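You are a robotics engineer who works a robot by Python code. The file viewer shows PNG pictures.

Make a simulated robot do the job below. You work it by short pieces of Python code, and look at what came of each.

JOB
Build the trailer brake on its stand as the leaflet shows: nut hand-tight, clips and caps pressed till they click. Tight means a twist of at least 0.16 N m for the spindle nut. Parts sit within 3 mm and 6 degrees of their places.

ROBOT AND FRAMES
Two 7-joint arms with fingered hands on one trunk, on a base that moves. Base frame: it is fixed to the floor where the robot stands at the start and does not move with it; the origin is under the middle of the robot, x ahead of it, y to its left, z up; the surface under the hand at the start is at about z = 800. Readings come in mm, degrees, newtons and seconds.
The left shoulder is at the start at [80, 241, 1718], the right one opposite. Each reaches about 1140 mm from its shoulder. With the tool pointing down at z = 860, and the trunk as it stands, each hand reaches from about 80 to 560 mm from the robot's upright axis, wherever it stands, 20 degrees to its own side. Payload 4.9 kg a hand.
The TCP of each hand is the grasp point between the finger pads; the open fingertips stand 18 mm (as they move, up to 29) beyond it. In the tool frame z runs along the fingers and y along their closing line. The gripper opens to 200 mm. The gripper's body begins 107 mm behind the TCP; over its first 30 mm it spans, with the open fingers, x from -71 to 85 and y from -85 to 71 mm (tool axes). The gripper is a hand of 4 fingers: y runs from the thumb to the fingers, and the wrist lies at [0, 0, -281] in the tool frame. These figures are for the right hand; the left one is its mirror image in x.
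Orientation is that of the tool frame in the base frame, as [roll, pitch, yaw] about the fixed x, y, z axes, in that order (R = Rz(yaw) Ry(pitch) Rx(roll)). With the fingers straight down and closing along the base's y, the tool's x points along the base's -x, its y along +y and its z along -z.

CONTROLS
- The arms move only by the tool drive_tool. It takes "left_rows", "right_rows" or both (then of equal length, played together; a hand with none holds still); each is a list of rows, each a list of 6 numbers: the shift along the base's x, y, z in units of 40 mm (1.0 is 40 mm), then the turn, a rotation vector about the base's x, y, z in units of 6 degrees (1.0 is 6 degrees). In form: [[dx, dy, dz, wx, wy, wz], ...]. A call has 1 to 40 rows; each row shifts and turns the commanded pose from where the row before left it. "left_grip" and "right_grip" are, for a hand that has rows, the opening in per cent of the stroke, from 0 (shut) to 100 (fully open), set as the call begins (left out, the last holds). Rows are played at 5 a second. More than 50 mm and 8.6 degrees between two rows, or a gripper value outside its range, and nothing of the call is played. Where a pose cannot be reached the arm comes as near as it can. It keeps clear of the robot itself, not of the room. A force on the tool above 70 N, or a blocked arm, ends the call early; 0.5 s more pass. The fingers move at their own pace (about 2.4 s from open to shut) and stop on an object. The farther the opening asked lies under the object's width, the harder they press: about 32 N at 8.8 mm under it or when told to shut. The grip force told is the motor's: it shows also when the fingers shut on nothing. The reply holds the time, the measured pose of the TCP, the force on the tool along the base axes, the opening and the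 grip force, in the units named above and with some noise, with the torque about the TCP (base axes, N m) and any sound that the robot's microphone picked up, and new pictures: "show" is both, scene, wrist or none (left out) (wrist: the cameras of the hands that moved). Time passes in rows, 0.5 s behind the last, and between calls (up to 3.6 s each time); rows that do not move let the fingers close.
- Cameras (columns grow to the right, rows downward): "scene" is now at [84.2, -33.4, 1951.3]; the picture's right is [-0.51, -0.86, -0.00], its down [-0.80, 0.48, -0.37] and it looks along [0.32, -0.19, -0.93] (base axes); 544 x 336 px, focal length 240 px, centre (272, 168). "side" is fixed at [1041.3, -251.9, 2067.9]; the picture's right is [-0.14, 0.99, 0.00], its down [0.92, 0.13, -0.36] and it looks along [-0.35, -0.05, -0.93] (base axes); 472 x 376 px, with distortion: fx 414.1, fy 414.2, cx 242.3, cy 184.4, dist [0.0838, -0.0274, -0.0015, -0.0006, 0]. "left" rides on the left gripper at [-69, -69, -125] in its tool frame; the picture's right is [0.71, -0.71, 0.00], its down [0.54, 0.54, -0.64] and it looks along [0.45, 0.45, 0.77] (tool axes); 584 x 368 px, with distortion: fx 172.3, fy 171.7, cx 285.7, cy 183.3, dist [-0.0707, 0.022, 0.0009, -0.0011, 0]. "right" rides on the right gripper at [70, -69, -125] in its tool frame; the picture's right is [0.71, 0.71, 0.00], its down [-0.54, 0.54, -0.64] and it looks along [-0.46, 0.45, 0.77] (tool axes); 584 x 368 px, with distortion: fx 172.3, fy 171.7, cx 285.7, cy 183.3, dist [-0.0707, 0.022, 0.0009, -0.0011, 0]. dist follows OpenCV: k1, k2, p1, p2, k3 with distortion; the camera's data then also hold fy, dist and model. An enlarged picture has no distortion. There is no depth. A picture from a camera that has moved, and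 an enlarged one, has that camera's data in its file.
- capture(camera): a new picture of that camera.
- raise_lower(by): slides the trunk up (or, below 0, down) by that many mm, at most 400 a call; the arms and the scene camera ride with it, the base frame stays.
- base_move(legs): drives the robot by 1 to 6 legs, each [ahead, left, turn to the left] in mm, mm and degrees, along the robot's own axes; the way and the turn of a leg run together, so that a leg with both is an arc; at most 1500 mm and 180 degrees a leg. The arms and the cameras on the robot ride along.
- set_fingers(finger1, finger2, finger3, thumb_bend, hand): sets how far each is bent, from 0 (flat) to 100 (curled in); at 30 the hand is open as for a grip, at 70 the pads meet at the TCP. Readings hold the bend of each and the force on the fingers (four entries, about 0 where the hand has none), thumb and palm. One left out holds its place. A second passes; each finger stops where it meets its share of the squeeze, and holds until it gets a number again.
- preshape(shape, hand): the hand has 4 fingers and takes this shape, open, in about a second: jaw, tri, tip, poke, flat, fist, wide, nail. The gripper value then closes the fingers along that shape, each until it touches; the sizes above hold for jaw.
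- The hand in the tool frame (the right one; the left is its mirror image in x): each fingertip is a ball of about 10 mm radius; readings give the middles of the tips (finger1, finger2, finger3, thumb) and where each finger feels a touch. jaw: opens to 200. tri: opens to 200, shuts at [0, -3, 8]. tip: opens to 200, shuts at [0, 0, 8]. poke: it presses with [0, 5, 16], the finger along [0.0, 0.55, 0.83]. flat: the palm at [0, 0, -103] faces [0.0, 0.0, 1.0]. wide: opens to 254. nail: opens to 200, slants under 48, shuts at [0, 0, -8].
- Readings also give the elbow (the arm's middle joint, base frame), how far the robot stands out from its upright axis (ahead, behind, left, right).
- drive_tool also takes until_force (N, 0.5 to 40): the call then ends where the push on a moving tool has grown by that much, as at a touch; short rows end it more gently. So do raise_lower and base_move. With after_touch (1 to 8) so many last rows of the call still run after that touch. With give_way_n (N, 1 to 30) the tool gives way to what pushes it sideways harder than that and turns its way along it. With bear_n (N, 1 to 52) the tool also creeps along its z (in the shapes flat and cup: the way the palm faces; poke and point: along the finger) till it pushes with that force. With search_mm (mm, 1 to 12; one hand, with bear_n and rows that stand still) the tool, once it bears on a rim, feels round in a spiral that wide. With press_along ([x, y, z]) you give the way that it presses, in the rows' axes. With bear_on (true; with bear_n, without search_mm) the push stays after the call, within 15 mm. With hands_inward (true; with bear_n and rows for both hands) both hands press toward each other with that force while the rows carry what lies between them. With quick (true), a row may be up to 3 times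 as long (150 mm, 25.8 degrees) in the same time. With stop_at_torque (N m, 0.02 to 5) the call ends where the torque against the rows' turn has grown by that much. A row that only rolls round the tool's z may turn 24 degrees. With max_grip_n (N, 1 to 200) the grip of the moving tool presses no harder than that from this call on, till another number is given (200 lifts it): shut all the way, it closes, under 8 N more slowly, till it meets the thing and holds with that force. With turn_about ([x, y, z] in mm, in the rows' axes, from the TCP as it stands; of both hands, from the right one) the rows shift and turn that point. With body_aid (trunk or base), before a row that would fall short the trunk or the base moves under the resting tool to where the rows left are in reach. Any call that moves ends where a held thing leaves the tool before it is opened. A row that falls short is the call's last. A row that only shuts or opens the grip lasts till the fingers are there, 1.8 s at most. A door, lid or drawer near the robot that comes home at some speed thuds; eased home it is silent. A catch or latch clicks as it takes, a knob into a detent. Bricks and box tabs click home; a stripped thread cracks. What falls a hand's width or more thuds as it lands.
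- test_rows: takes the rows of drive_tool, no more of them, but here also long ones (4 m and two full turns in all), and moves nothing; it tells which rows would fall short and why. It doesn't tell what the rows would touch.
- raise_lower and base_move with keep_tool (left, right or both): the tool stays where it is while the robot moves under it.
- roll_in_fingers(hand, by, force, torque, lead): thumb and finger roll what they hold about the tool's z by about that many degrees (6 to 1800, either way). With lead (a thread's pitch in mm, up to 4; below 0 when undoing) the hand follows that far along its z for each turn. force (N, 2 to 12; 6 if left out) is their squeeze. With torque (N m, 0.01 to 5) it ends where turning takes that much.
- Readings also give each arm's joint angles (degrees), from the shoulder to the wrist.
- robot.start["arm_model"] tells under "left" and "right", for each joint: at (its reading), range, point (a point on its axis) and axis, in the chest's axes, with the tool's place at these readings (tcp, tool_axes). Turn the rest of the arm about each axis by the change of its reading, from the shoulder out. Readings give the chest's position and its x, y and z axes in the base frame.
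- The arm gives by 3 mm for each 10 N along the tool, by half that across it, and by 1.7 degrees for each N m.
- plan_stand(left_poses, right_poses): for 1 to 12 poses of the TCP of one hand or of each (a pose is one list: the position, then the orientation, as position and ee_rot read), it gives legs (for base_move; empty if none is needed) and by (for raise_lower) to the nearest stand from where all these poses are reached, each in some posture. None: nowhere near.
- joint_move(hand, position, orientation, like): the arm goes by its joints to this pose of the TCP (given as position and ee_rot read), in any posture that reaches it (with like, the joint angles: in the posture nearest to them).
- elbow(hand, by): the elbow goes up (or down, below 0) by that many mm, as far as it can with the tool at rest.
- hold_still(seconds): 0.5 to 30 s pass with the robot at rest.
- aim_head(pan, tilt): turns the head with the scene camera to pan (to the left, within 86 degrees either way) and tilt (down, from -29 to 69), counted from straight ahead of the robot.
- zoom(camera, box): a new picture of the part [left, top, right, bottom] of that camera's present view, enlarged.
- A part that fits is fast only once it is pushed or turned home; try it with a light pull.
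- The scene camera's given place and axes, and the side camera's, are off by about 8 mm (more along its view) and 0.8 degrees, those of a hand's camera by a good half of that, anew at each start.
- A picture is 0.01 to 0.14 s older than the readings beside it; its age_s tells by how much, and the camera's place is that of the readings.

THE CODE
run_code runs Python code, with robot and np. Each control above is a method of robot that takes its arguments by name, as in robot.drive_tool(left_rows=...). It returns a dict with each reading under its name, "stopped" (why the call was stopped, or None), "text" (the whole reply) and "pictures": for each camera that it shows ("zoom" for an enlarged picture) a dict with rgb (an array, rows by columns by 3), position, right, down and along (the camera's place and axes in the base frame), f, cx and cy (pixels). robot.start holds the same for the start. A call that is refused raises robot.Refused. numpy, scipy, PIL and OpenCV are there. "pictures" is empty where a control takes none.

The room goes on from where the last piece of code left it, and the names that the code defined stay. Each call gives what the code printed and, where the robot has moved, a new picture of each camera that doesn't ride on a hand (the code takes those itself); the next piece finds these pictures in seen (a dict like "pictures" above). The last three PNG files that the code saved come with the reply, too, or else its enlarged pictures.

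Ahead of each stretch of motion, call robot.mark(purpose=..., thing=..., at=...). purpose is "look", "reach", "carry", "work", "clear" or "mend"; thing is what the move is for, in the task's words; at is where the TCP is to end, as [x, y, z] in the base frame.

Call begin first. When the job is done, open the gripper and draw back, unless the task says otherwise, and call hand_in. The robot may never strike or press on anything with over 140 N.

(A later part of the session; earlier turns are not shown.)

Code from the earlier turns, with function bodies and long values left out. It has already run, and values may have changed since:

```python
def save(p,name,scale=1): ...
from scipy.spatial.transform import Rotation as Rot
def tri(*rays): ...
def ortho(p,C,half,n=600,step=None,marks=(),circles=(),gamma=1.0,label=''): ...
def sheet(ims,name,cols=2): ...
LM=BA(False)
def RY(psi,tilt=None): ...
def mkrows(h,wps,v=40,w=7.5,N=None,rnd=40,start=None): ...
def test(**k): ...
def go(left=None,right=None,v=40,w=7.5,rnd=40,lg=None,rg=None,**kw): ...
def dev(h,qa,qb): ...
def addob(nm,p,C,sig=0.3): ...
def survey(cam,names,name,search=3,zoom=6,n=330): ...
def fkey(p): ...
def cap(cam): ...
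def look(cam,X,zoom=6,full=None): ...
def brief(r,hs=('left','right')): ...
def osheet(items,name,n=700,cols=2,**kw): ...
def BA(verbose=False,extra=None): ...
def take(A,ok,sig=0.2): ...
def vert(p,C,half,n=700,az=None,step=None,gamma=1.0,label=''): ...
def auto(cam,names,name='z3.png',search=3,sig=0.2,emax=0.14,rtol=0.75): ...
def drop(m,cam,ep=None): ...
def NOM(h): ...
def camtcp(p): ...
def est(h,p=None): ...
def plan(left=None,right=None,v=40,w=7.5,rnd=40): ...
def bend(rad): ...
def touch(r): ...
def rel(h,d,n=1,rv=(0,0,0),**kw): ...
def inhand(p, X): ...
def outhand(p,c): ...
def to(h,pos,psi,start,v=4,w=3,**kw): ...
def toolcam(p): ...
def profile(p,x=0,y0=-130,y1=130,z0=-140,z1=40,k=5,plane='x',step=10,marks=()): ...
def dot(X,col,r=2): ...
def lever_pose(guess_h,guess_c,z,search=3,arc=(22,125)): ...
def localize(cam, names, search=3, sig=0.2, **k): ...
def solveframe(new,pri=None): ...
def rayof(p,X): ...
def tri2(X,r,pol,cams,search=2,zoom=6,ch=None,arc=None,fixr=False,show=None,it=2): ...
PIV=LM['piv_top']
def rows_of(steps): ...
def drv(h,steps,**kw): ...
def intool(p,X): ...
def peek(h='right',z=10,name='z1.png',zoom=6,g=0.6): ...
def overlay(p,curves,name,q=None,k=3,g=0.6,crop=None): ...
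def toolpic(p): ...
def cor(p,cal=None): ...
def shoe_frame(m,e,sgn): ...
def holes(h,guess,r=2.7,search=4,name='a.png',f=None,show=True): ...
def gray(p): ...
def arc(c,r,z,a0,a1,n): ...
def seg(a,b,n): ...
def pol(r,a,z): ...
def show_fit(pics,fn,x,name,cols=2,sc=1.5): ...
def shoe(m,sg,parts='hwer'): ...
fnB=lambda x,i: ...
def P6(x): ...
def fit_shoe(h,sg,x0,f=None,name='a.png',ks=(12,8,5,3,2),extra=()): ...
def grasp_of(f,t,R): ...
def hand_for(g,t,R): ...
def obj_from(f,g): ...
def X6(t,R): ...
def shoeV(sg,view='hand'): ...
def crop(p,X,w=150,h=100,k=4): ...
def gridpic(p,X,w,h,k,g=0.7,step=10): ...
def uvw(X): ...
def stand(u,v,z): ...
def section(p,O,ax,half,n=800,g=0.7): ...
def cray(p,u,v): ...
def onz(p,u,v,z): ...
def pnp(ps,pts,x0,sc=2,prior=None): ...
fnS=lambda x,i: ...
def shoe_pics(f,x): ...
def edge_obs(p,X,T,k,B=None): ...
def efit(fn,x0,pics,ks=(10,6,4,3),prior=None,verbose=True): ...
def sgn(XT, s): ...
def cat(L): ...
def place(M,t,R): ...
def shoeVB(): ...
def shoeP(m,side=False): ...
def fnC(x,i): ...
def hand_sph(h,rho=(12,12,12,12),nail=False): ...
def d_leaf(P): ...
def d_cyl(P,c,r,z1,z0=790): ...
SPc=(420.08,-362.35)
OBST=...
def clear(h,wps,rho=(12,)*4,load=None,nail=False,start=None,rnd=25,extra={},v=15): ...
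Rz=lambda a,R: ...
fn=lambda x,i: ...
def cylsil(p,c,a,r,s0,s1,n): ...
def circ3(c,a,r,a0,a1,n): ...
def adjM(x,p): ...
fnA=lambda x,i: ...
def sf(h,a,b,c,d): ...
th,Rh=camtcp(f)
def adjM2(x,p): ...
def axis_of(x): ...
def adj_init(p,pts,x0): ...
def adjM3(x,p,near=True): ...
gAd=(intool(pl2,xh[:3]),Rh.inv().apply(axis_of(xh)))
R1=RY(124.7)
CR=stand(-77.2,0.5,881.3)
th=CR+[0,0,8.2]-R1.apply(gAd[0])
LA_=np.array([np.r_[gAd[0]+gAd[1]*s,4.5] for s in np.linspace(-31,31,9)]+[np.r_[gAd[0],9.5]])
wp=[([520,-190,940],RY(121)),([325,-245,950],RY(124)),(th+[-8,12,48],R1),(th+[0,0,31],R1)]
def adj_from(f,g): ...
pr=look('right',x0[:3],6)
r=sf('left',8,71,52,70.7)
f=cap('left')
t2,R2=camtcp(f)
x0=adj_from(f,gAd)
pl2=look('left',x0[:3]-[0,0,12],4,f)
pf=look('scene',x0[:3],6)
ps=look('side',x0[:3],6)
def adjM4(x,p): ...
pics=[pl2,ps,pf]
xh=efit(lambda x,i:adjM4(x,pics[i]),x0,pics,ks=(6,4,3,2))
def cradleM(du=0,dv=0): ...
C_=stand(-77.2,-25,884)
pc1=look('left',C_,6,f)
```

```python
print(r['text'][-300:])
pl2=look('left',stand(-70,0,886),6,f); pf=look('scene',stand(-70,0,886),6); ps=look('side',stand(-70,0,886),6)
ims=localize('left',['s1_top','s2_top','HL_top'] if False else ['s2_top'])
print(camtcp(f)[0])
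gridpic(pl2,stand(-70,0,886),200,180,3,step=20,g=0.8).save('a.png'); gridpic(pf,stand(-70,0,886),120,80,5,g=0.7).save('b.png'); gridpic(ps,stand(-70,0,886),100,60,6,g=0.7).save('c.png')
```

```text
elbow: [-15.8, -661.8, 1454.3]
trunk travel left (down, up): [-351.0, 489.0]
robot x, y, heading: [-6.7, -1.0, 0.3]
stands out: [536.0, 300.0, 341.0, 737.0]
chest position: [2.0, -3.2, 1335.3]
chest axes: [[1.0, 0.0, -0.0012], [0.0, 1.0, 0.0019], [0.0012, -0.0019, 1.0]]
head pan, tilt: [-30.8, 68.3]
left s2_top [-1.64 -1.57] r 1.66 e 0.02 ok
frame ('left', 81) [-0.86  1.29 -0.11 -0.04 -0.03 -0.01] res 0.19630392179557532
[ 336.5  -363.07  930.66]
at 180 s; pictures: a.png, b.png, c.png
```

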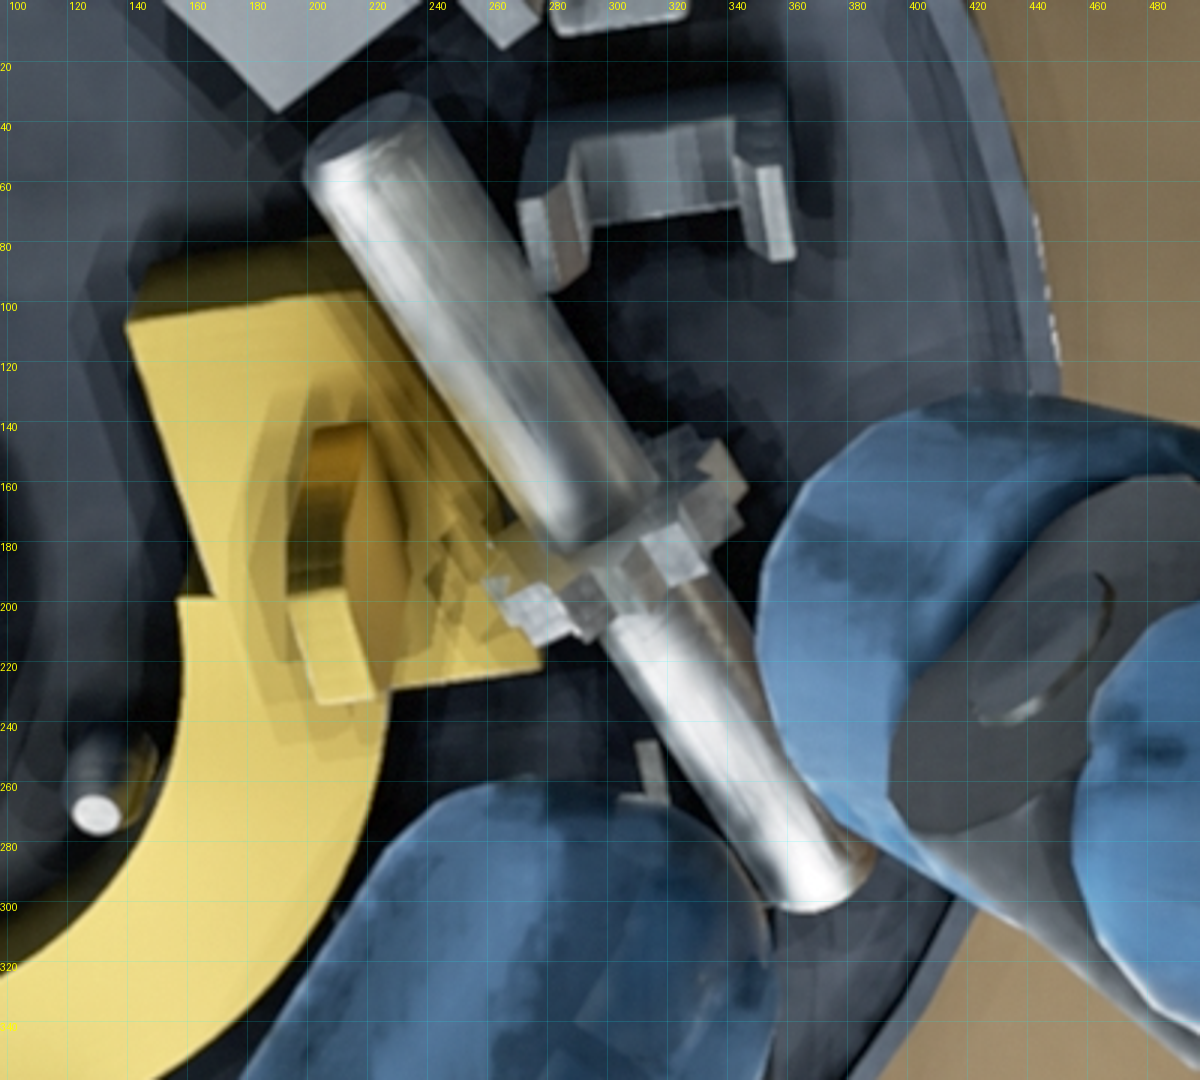

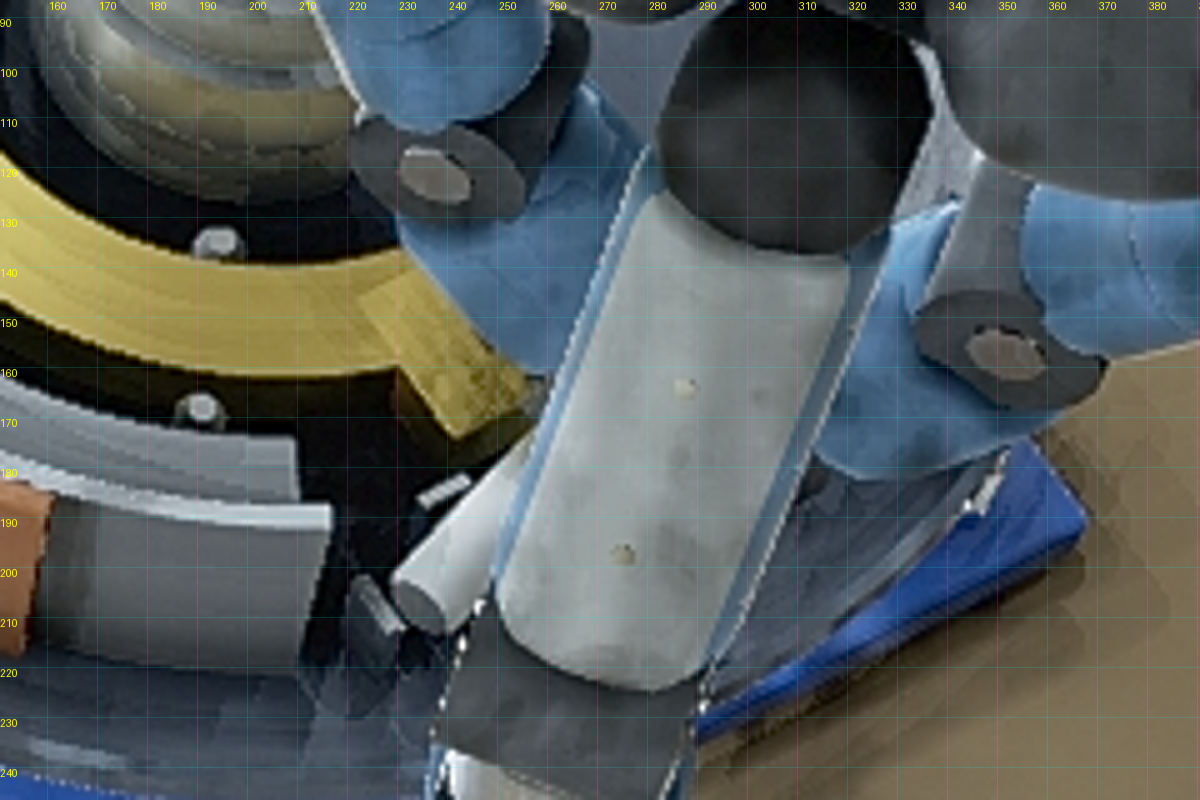

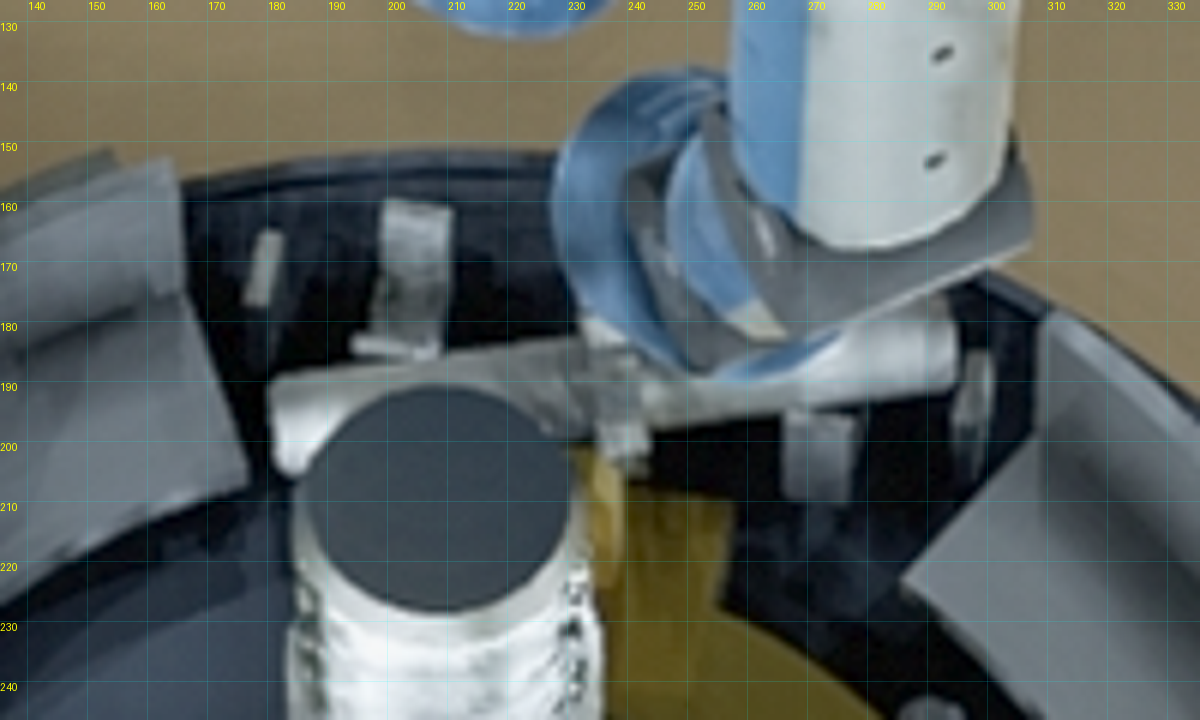

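```python
A_,e=tri(cray(pl2,222,44),cray(ps,181,197.5)); print(uvw(A_),e)
B_,e=tri(cray(pf,232.5,207.5),cray(ps,294,183.5)); print(uvw(B_),e, np.linalg.norm(A_-B_))
d=(B_-A_)/np.linalg.norm(B_-A_); x0=np.r_[(A_+B_)/2,np.degrees(np.arctan2(d[1],d[0])),np.degrees(np.arcsin(d[2]))]
def adjM5(x,p):
    c=np.array(x[:3]); a=axis_of(x); r=4.5; Lh=31
    if p['cam']=='left': return cat([cylsil(p,c,a,r,10,29,10),cylsil(p,c,a,r,-30,-8,12),circ3(c+a*Lh,a,r-0.1,20,160,11),circ3(c-a*Lh,a,r-0.1,20,160,12)])
    if p['cam']=='scene': return cat([cylsil(p,c,a,r,24,30,5),circ3(c+a*Lh,a,r-0.1,0,345,16)])
    return cat([cylsil(p,c,a,r,-30,-8,12),cylsil(p,c,a,r,8,30,12),circ3(c-a*Lh,a,r-0.1,20,160,6),circ3(c+a*Lh,a,r-0.1,20,160,6)])
pics=[pl2,ps,pf]
xh=efit(lambda x,i:adjM5(x,pics[i]),x0,pics,ks=(5,4,3,2)); show_fit(pics,lambda x,i:adjM5(x,pics[i]),xh,'a.png',cols=2,sc=1.5)
for s in (-31,-20,0,20,31): print(s,uvw(xh[:3]+axis_of(xh)*s))
for n,a in (('R in',(277,82)),('R out',(355,70))): print(n,uvw(onz(pl2,*a,885.2)))
for n,a in (('pad',(140,107)),('pad',(278,222)),('pad',(157,199))): print(n,uvw(onz(pl2,*a,877.7)))
for n,a in (('tab',(194,197)),('tab',(213,196)),('tab',(203,234)),('tab',(222,233))): print(n,uvw(onz(pl2,*a,895.7)))
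```

```text
[-60.82 -28.26 882.28] [0.6341980608448067, 0.6341980608448701]
[-79.41  30.65 883.97] [0.33262315838225515, 0.33262315838194456] 61.795113894966065
efit [ 349.89 -358.82  883.13  106.53    0.61] med px 0.32 n 139
-31 [-60.27 -28.63 882.8 ]
-20 [-63.82 -18.22 882.91]
0 [-70.28   0.71 883.13]
20 [-76.73  19.64 883.34]
31 [-80.28  30.05 883.45]
R in [-69.95 -20.4  885.2 ]
R out [-84.3  -20.65 885.2 ]
pad [-41.5  -15.65 877.7 ]
pad [-62.57  14.02 877.7 ]
pad [-39.03   4.93 877.7 ]
tab [-51.93  -5.04 895.7 ]
tab [-55.46  -4.75 895.7 ]
tab [-51.55   3.19 895.7 ]
tab [-55.18   3.49 895.7 ]
at 180 s; pictures: a.png
```

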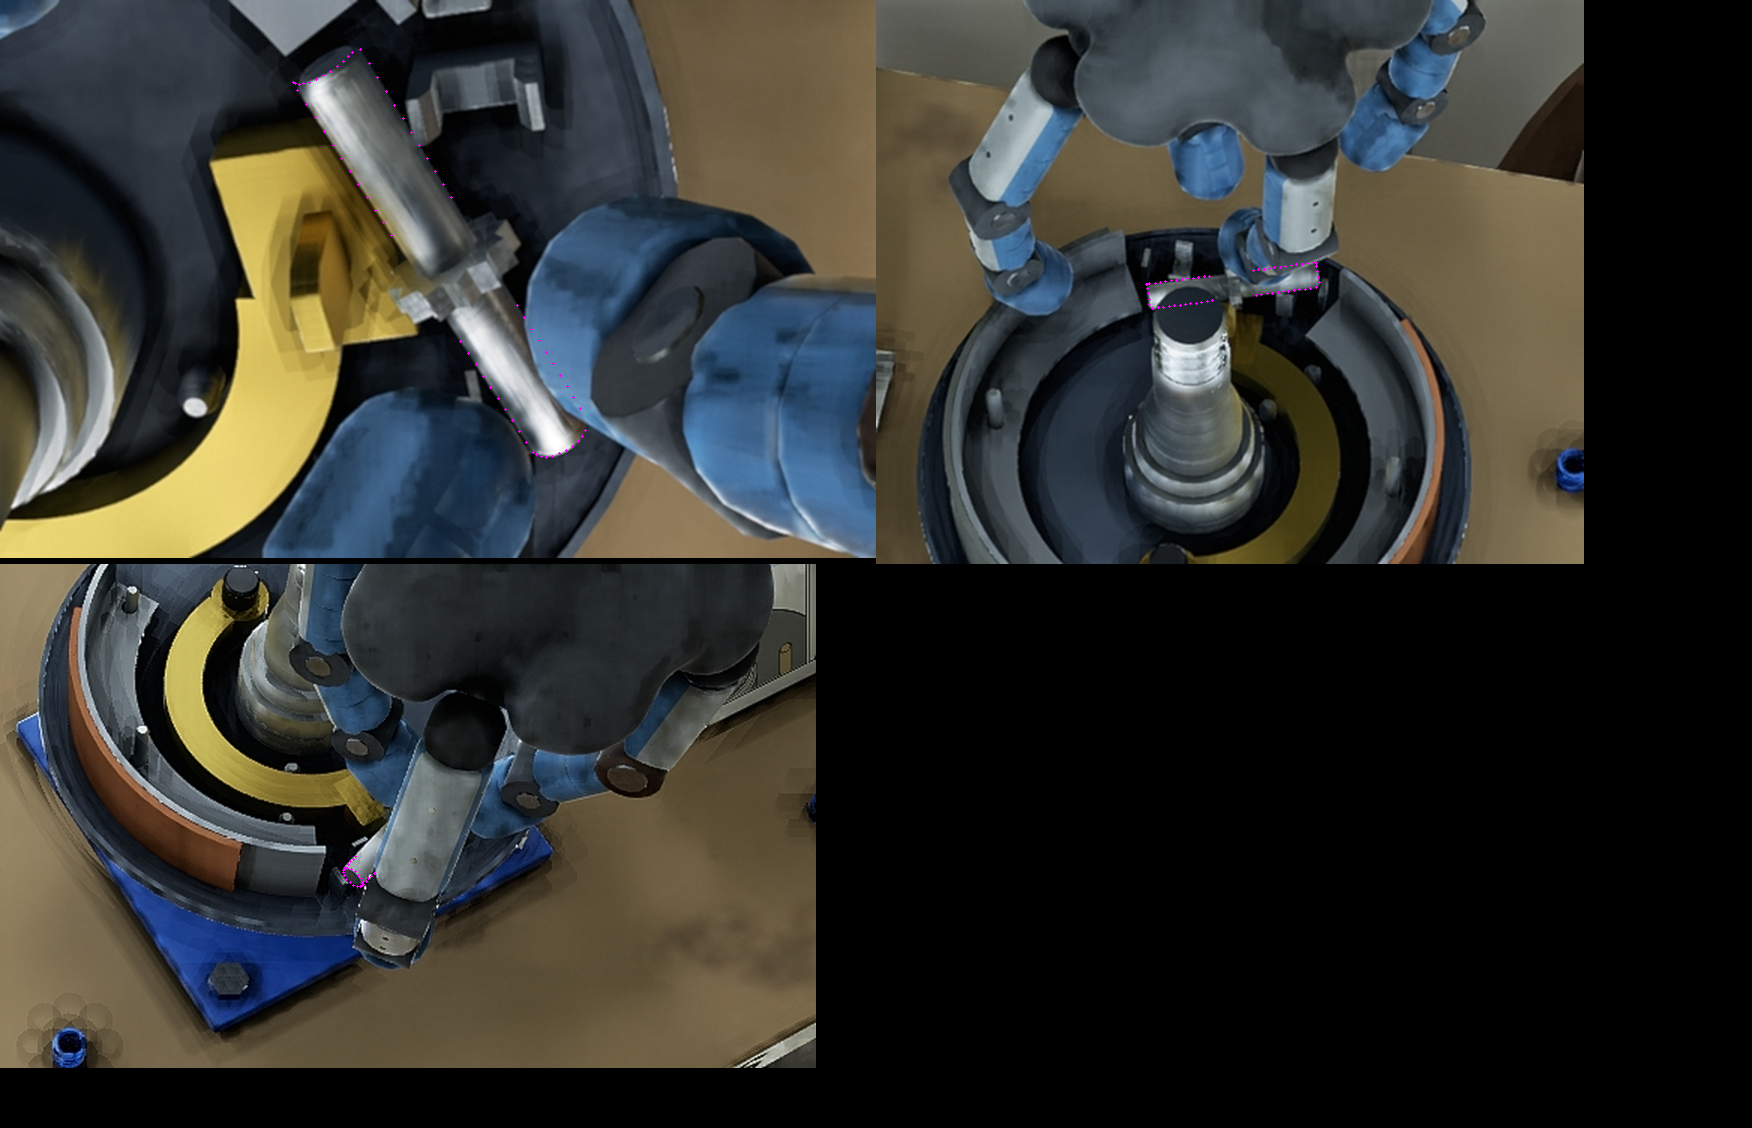

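```python
aa=axis_of(np.r_[xh[:4],0]); nn=np.array([aa[1],-aa[0],0])
PC=xh[:3]+aa*10.3; PC[2]=884.6
psi=xh[3]
def tilted(psi,ax,deg): return Rot.from_rotvec(np.array(ax)*np.radians(deg))*RY(psi)
Rp=tilted(psi,aa,-13); print(Rp.apply([0,0,-281]),Rp.apply([0,18,8]),Rp.apply([0,-18,8]))
Tp=PC-Rp.apply([0,0,8]); print(Tp)
def d_box(P,lo,hi):
    Q=np.array([uvw(p) for p in P]); d=np.maximum(np.array(lo)-Q,Q-np.array(hi)); return np.linalg.norm(np.maximum(d,0),axis=1)+np.minimum(d.max(1),0)
def d_rim(P):
    Q=np.array([uvw(p) for p in P]); r_=np.hypot(Q[:,0],Q[:,1]); a=np.abs(np.degrees(np.arctan2(Q[:,1],Q[:,0]))); da=np.maximum(0,np.maximum(28-a,a-152))
    def one(r0,r1,zt): return np.sqrt(np.maximum(0,np.maximum(r0-r_,r_-r1))**2+(np.radians(da)*np.clip(r_,r0,r1))**2+np.maximum(0,Q[:,2]-zt)**2)
    return np.minimum(one(82,89,901.8),one(62.5,82,882.4))
OBST['shoes']=d_rim
OBST['pins']=lambda P:np.min([d_cyl(P,LM[n],2.4,LM[n][2]) for n in ('FL_top','FR_top','HL_top','HR_top')]+[d_cyl(P,PIV,6.5,889)],0)
EX={'tab':lambda P:d_box(P,(-55.5,-5.5,877),(-51.5,4.5,895.7)),'pad':lambda P:d_box(P,(-62.5,-16,870),(-41.5,14,877.7)),'plate':lambda P:d_cyl(P,SPc,99.5,870,860),
'U':lambda P:np.min([d_box(P,(u,v,870),(u+2.9,v+6,885.2)) for u in (-85.2,-72.1) for v in (-23,17)],0),'rh':lambda P:d_cyl(P,(296,-600),80,1200,930)}
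cur=est('left',f)
print('-- open on the way'); clear('left',[(Tp+[0,0,26],Rp)],rho=(146,110,146,110),start=cur)
print('-- down'); clear('left',[(Tp,Rp)],rho=(146,18,146,18),start=(Tp+[0,0,26],Rp),extra=EX)
Rq=Rot.from_euler('z',87.7-psi,degrees=True)*Rp; Tq=stand(-77.2,0.3+10.3,885.3)-Rq.apply([0,0,8])
print('-- place'); clear('left',[(Tq,Rq)],rho=(146,13.5,146,13.5),start=(Tq+[0,0,15],Rq),extra=EX)
test(left=[(Tp+[0,0,26],Rp),(Tp,Rp),(Tp+[0,0,12],Rp),(Tq+[0,0,12],Rq),(Tq,Rq)],rnd=2)
```

```text
[-60.6  -17.98 273.8 ] [18.54  5.5  -3.75] [-15.09  -4.48 -11.84]
[ 345.23 -349.45  892.39]
-- open on the way
('hand', 'leaf') 6.7 tcp [ 337. -363.  931.] pt [-146.    0.  -13.]
('hand', 'spindle') 10.8 tcp [ 345. -349.  918.] pt [  0.  94. -50.]
('hand', 'shoes') 18.2 tcp [ 337. -363.  931.] pt [  0. 110.   8.]
('hand', 'pins') 11.0 tcp [ 337. -363.  931.] pt [  0. 110.   8.]
-- down
('hand', 'leaf') 13.7 tcp [ 345. -349.  892.] pt [-146.    0.  -13.]
('hand', 'spindle') 14.0 tcp [ 345. -349.  918.] pt [  0.  59. -50.]
('hand', 'shoes') 4.1 tcp [ 345. -349.  892.] pt [ 0. 18.  8.]
('hand', 'pins') 50.8 tcp [ 345. -349.  892.] pt [-140.    0.  -22.]
('hand', 'tab') 0.7 tcp [ 345. -349.  892.] pt [ 0. 18.  8.]
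('hand', 'pad') 0.2 tcp [ 345. -349.  892.] pt [ 0. 18.  8.]
('hand', 'plate') -0.4 tcp [ 345. -349.  892.] pt [  0. -18.   8.]
('hand', 'U') 1.7 tcp [ 345. -349.  892.] pt [ 0. 18.  8.]
('hand', 'rh') 49.7 tcp [ 345. -349.  918.] pt [-146.    0.  -13.]
-- place
('hand', 'leaf') 58.1 tcp [ 342. -349.  893.] pt [-146.    0.  -13.]
('hand', 'spindle') 11.7 tcp [ 342. -349.  908.] pt [  0.  56. -50.]
('hand', 'shoes') 10.9 tcp [ 342. -349.  893.] pt [ 0. 14.  8.]
('hand', 'pins') 69.1 tcp [ 342. -349.  893.] pt [  0.  39. -31.]
('hand', 'tab') -2.0 tcp [ 342. -349.  893.] pt [ 0. 19. -2.]
('hand', 'pad') -0.3 tcp [ 342. -349.  893.] pt [ 0. 14.  8.]
('hand', 'plate') 1.3 tcp [ 342. -349.  893.] pt [  0. -14.   8.]
('hand', 'U') -2.8 tcp [ 342. -349.  893.] pt [  0. -14.   8.]
('hand', 'rh') 22.2 tcp [ 342. -349.  908.] pt [-146.    0.  -13.]
9 rows: every row is in reach
left fingertips at the last pose, as now bent (base frame): [[343.0, -421.0, 883.0], [362.0, -348.0, 887.0], [347.0, -293.0, 885.0], [334.0, -348.0, 882.0]]
at 180 s; pictures: scene, side
```

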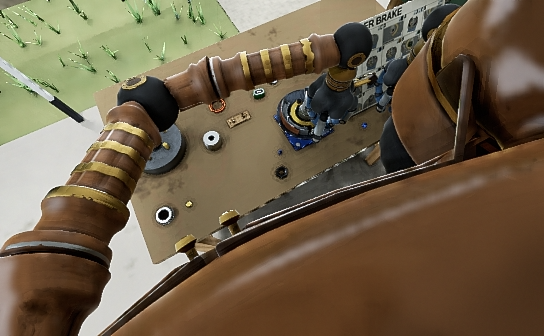

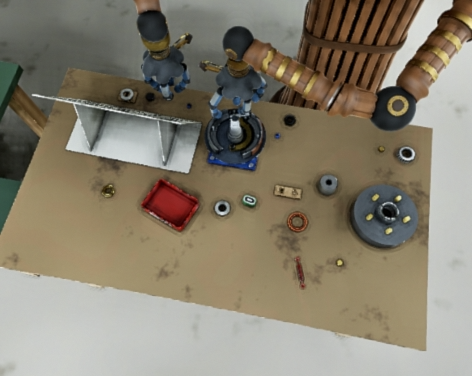

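```python
robot.mark(purpose='mend',thing='adjuster: pick it up again and lay it into its holders',at=[float(v) for v in Tp])
r=brief(robot.preshape(shape='tip',hand='left'),['left']); touch(r)
cur=est('left')
rows=mkrows('left',[(Tp+[0,0,24],Rp)],v=4,w=2.5,N=11,start=cur)
r=brief(robot.drive_tool(left_rows=rows,left_grip=8,max_grip_n=200),['left']); touch(r)
ims=localize('left',['s2_top'])
f=cap('left'); t2,R2=camtcp(f); print(t2,Tp+[0,0,24],(R2*Rp.inv()).as_rotvec()*57.3)
pl2=look('left',xh[:3],4,f); show_fit([pl2],lambda x,i:adjM5(x,pl2),xh,'a.png',cols=1,sc=2)
ps=look('side',xh[:3],6); show_fit([ps],lambda x,i:adjM5(x,ps),xh,'b.png',cols=1,sc=2)
```

```text
t=181.3 left [337.5, -363.3, 930.5] [179.9, 0.1, 124.3] F [-0.4, -0.4, 1.4] T [0.0, 0.0, -0.02] w 189.1 g 0.1
    bend [0.0, 31.0, 0.0, 32.0] ff [0.0, 0.1, 0.0, 0.0, 0.0, 0.0] tips [[-141.8, 0.0, -9.6], [-0.3, 107.4, 9.1], [140.8, -1.0, -7.8], [-0.8, -106.7, 8.8]] j [-23.5, 68.7, -82.6, 90.3, 68.5, -96.9, 145.4] el [449.2, 38.1, 1176.7]
  > left joints allow a turn about the tool's z of: [310.0, -50.0]
t=184.1 left [346.7, -348.0, 916.2] [167.1, 0.1, 106.7] F [0.6, 0.7, 0.2] T [0.02, 0.01, 0.0] w 34.8 g 0.1
    bend [0.0, 64.0, 0.0, 61.0] ff [0.0, 0.1, 0.1, 0.1, 0.0, 0.1] tips [[-146.1, 0.2, -12.4], [0.2, 24.5, 8.6], [143.2, 0.0, -11.6], [-0.4, -33.6, 9.2]] j [-25.7, 73.1, -91.0, 92.6, 63.7, -98.8, 134.4] el [449.5, 18.2, 1203.6]
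left s2_top [ 0.57 -0.92] r 1.70 e 0.02 ok
frame ('left', 83) [ 0.81  0.4   0.15 -0.02  0.03  0.  ] res 0.12550139667752092
[ 345.43 -348.11  916.71] [ 345.23 -349.45  916.39] [-0.12  0.05  0.18]
at 184 s; pictures: scene, side, a.png, b.png
```

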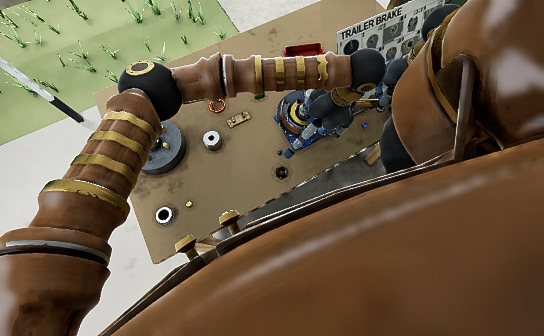

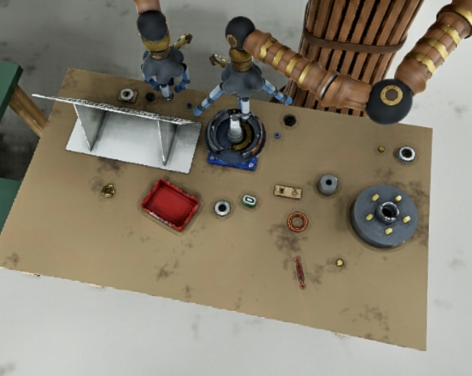

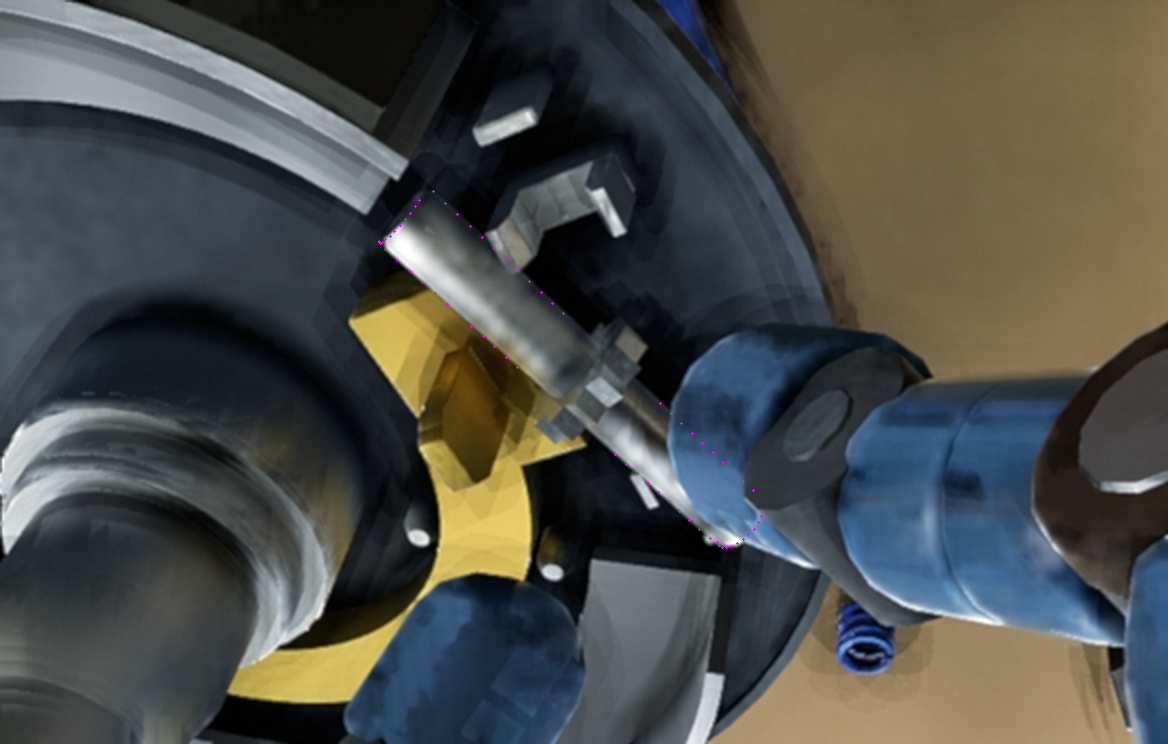

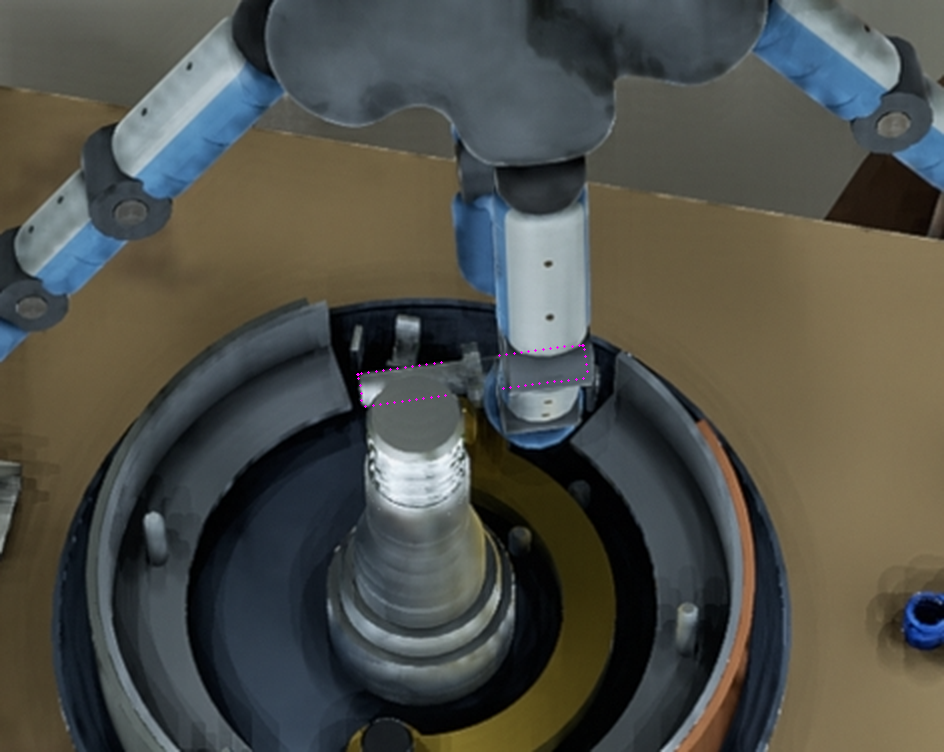

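```python
r=drv('left',[[-0.1,-0.7,-1],[-0.1,-0.6,-2],[0,0,-3],[0,0,-4],[0,0,-4],[0,0,-3],[0,0,-2.5],[0,0,-2],[0,0,-1.5],[0,0,-1.3]],until_force=2.5)
ims=localize('left',['s2_top'])
f=cap('left'); t2,R2=camtcp(f); print(t2,Tp)
pl2=look('left',xh[:3],4,f); show_fit([pl2],lambda x,i:adjM5(x,pl2),xh,'a.png',cols=1,sc=2)
for k in (1,3): print(uvw(t2+R2.apply(r['left_fingertips'][k])))
```

```text
STOPPED: stopped in row 10 (left hand): the force on the tool changed by as much as was asked; the commanded pose now lies on the row's line, as far along as the tool got
  > left joints allow a turn about the tool's z of: [310.0, -50.0]
  > stopped in row 10 (left hand): the force on the tool changed by as much as was asked; the commanded pose now lies on the row's line, as far along as the tool got
t=187.0 left [346.6, -351.1, 894.7] [167.0, 0.1, 106.7] F [0.2, -0.1, 0.4] T [-0.01, -0.01, -0.01] w 14.7 g 0.0
    bend [0.0, 67.0, 0.0, 67.0] ff [0.0, 0.0, 0.1, 0.0, 0.1, 0.0] tips [[-146.1, 0.2, -12.4], [-0.1, 17.0, 7.9], [145.8, -0.4, -13.4], [-0.1, -17.0, 10.3]] j [-26.0, 71.5, -91.8, 91.1, 62.0, -97.5, 133.9] el [443.5, 15.2, 1190.9]
left s2_top [-0.97 -1.75] r 1.21 e 0.16 --
[ 345.89 -349.96  893.38] [ 345.23 -349.45  892.39]
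[-57.26  15.26 889.45]
[-88.1    4.64 879.56]
at 187 s; pictures: scene, side, a.png
```

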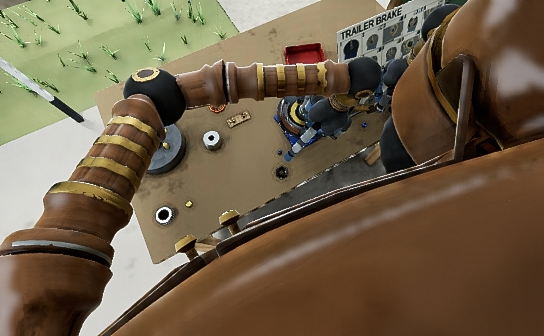

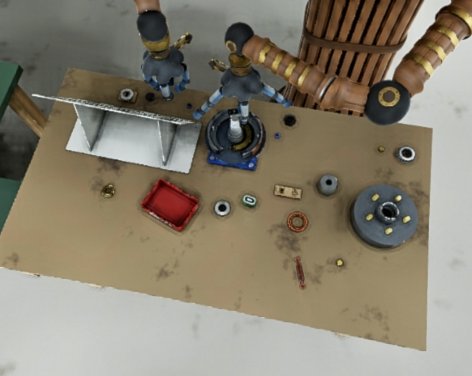

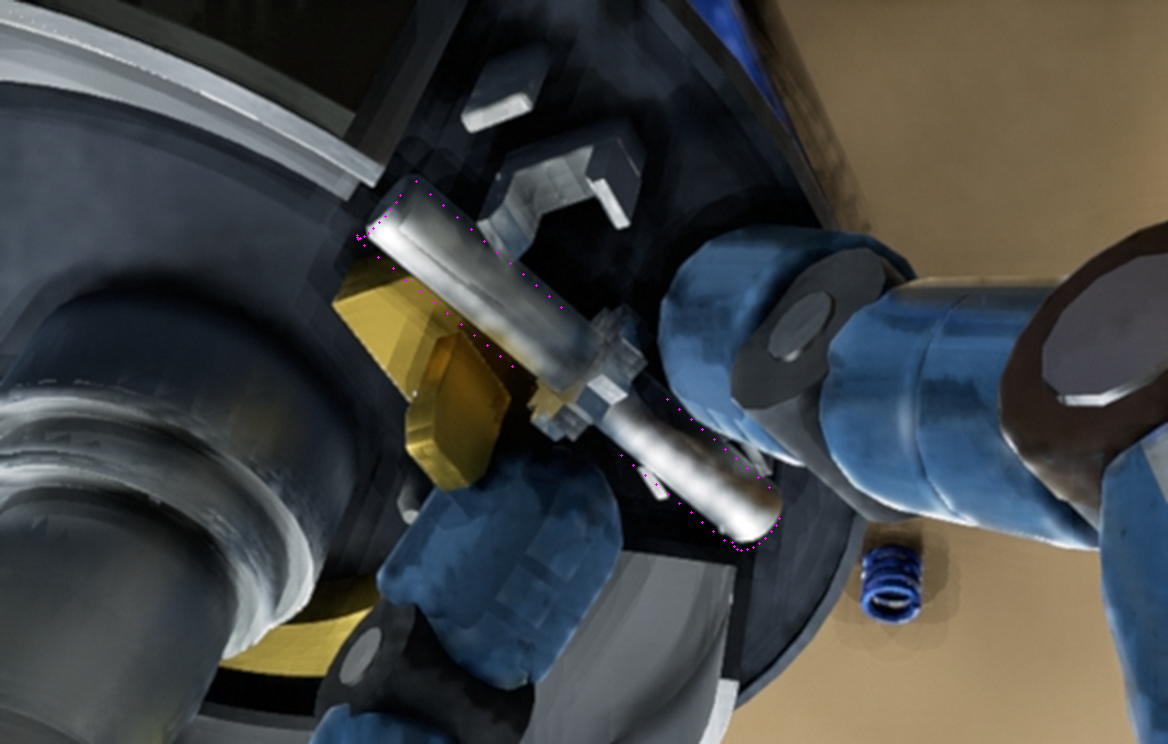

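```python
r=drv('left',[[0,0,-0.5],[0,0,0],[0,0,0]],left_grip=0,max_grip_n=12)
f=cap('left'); t2,R2=camtcp(f); print(t2)
pl2=look('left',xh[:3],4,f); show_fit([pl2],lambda x,i:adjM5(x,pl2),xh,'a.png',cols=1,sc=2)
for k in (1,3): print(uvw(t2+R2.apply(r['left_fingertips'][k])))
```

```text
> left joints allow a turn about the tool's z of: [310.0, -50.0]
t=188.5 left [347.0, -350.2, 895.7] [167.0, 0.2, 106.7] F [0.3, -0.5, 5.1] T [0.0, 0.0, 0.02] w 3.2 g 11.6
    bend [13.0, 70.0, 14.0, 69.0] ff [0.1, 13.0, 0.1, 0.1, 11.2, 0.0] tips [[-134.1, -0.4, -3.2], [-0.3, 10.5, 8.6], [132.6, -0.1, -3.8], [-0.2, -12.0, 8.1]] j [-26.1, 71.6, -91.7, 91.2, 62.0, -97.6, 134.0] el [439.8, 20.2, 1190.6]
left_touch: [-, [-1.1, 4.8, 13.3], -, [0.0, -5.5, 10.2]]
[ 346.77 -350.94  895.36]
[-62.1   12.11 889.34]
[-82.97   5.03 884.77]
at 188 s; pictures: scene, side, a.png
```

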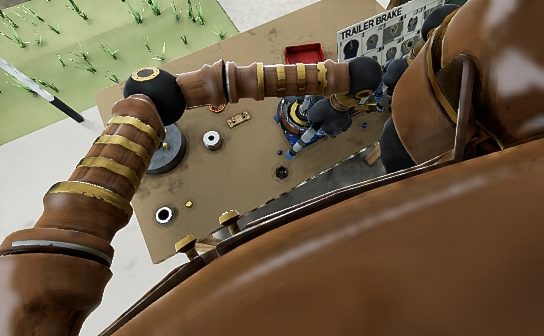

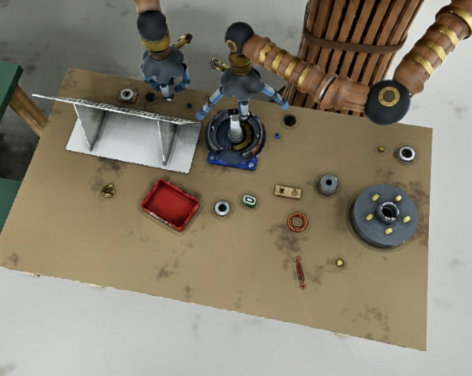

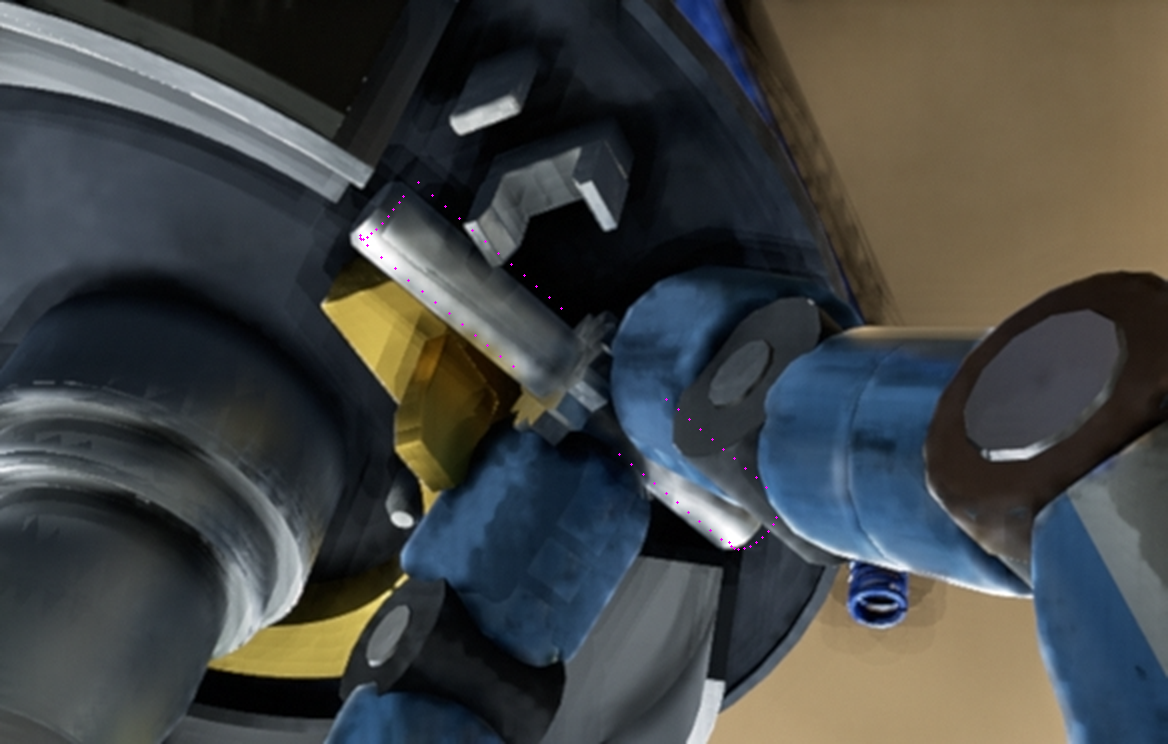

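```python
rv=aa*(-6.0)
r=drv('left',[[0,0,0]]+[[0,0,-0.75,*(rv/4)]]*4+[[0,0,0]],left_grip=0,max_grip_n=3,turn_about=[1.7,0.5,-7.8])
f=cap('left'); t2,R2=camtcp(f); print(t2)
for k in (1,3): print(uvw(t2+R2.apply(r['left_fingertips'][k])))
pl2=look('left',xh[:3],4,f); show_fit([pl2],lambda x,i:adjM5(x,pl2),xh,'a.png',cols=1,sc=2)
```

```text
> left joints allow a turn about the tool's z of: [310.0, -50.0]
t=190.2 left [345.8, -352.0, 894.8] [161.1, 0.4, 106.4] F [-2.5, -0.5, 7.8] T [0.0, -0.05, 0.0] w 4.0 g 3.1
    bend [16.0, 70.0, 17.0, 69.0] ff [0.0, 9.4, 0.0, 0.0, 5.2, 0.1] tips [[-130.4, 0.8, -1.0], [-0.3, 10.5, 8.6], [129.2, -0.6, -1.3], [0.0, -13.2, 8.0]] j [-28.7, 72.4, -93.8, 91.0, 59.1, -100.2, 136.6] el [431.5, 0.1, 1195.0]
left_touch: [-, [-1.6, 6.4, 13.8], -, [0.2, -6.3, 10.4]]
[ 344.47 -351.07  893.1 ]
[-63.86  12.03 888.37]
[-85.35   4.96 881.26]
at 190 s; pictures: scene, side, a.png
```

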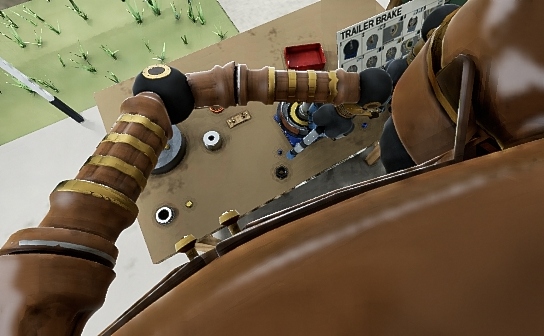

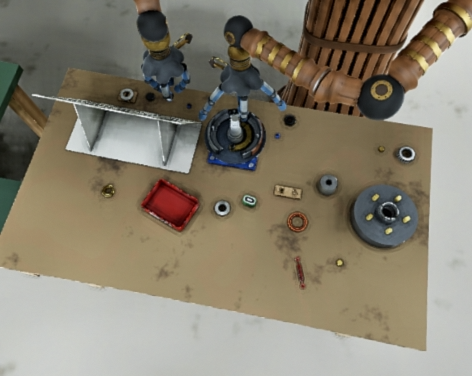

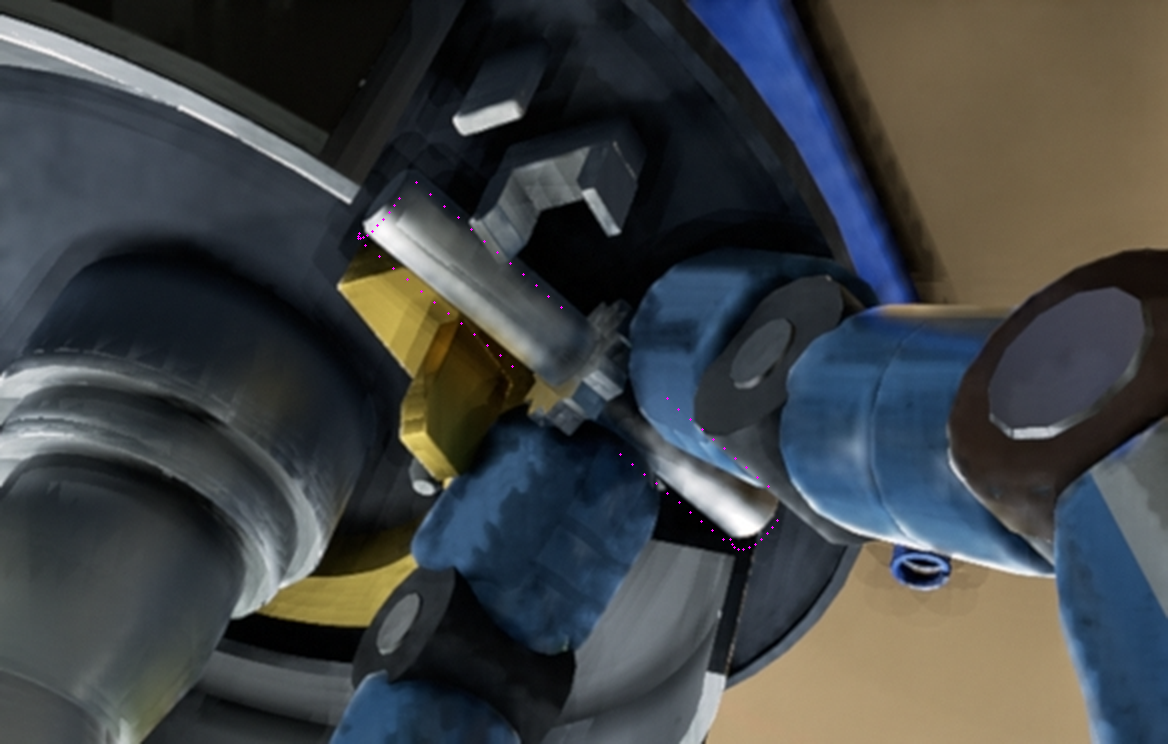

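```python
Pv=stand(-77.2,20.3,883)-t2
rows=[[0,0,3],[0,0,5],[0,0,5,0,0,-1.0],[0,0.15,0.5,0,0,-4.5],[0,0.15,0,0,0,-5.5],[0,0.2,0,0,0,-5],[0,0,-1,0,0,-2.8],[0,0,-3],[0,0,-2.5],[0,0,-1.5]]
r=drv('left',rows,left_grip=0,max_grip_n=4,turn_about=[float(v) for v in Pv])
f=cap('left'); t2,R2=camtcp(f); print(t2)
for k in (1,3): print(uvw(t2+R2.apply(r['left_fingertips'][k])))
xs=np.r_[stand(-77.2,0.3,881.3),87.7,0]
pl2=look('left',xs[:3],4,f); show_fit([pl2],lambda x,i:adjM5(x,pl2),xs,'a.png',cols=1,sc=2)
ps=look('side',xs[:3],6); show_fit([ps],lambda x,i:adjM5(x,ps),xs,'b.png',cols=1,sc=2)
```

```text
> left joints allow a turn about the tool's z of: [300.0, -70.0]
t=192.7 left [341.3, -350.4, 898.8] [161.1, 0.1, 88.2] F [-0.9, -0.7, -0.1] T [0.04, 0.04, -0.01] w 4.3 g 3.1
    bend [17.0, 69.0, 18.0, 69.0] ff [0.0, 2.7, 0.1, 0.0, 4.5, 0.1] tips [[-128.2, -0.4, -0.6], [-0.1, 11.1, 8.7], [127.7, -0.5, 0.1], [-0.1, -12.1, 8.6]] j [-25.9, 74.7, -97.0, 96.8, 58.0, -95.2, 122.7] el [450.8, 13.9, 1210.0]
left_touch: [-, [0.9, 3.5, 11.3], -, [2.0, -6.3, 10.4]]
[ 341.26 -350.21  897.58]
[-65.93   9.   892.92]
[-87.93   8.78 885.54]
at 193 s; pictures: scene, side, a.png, b.png
```

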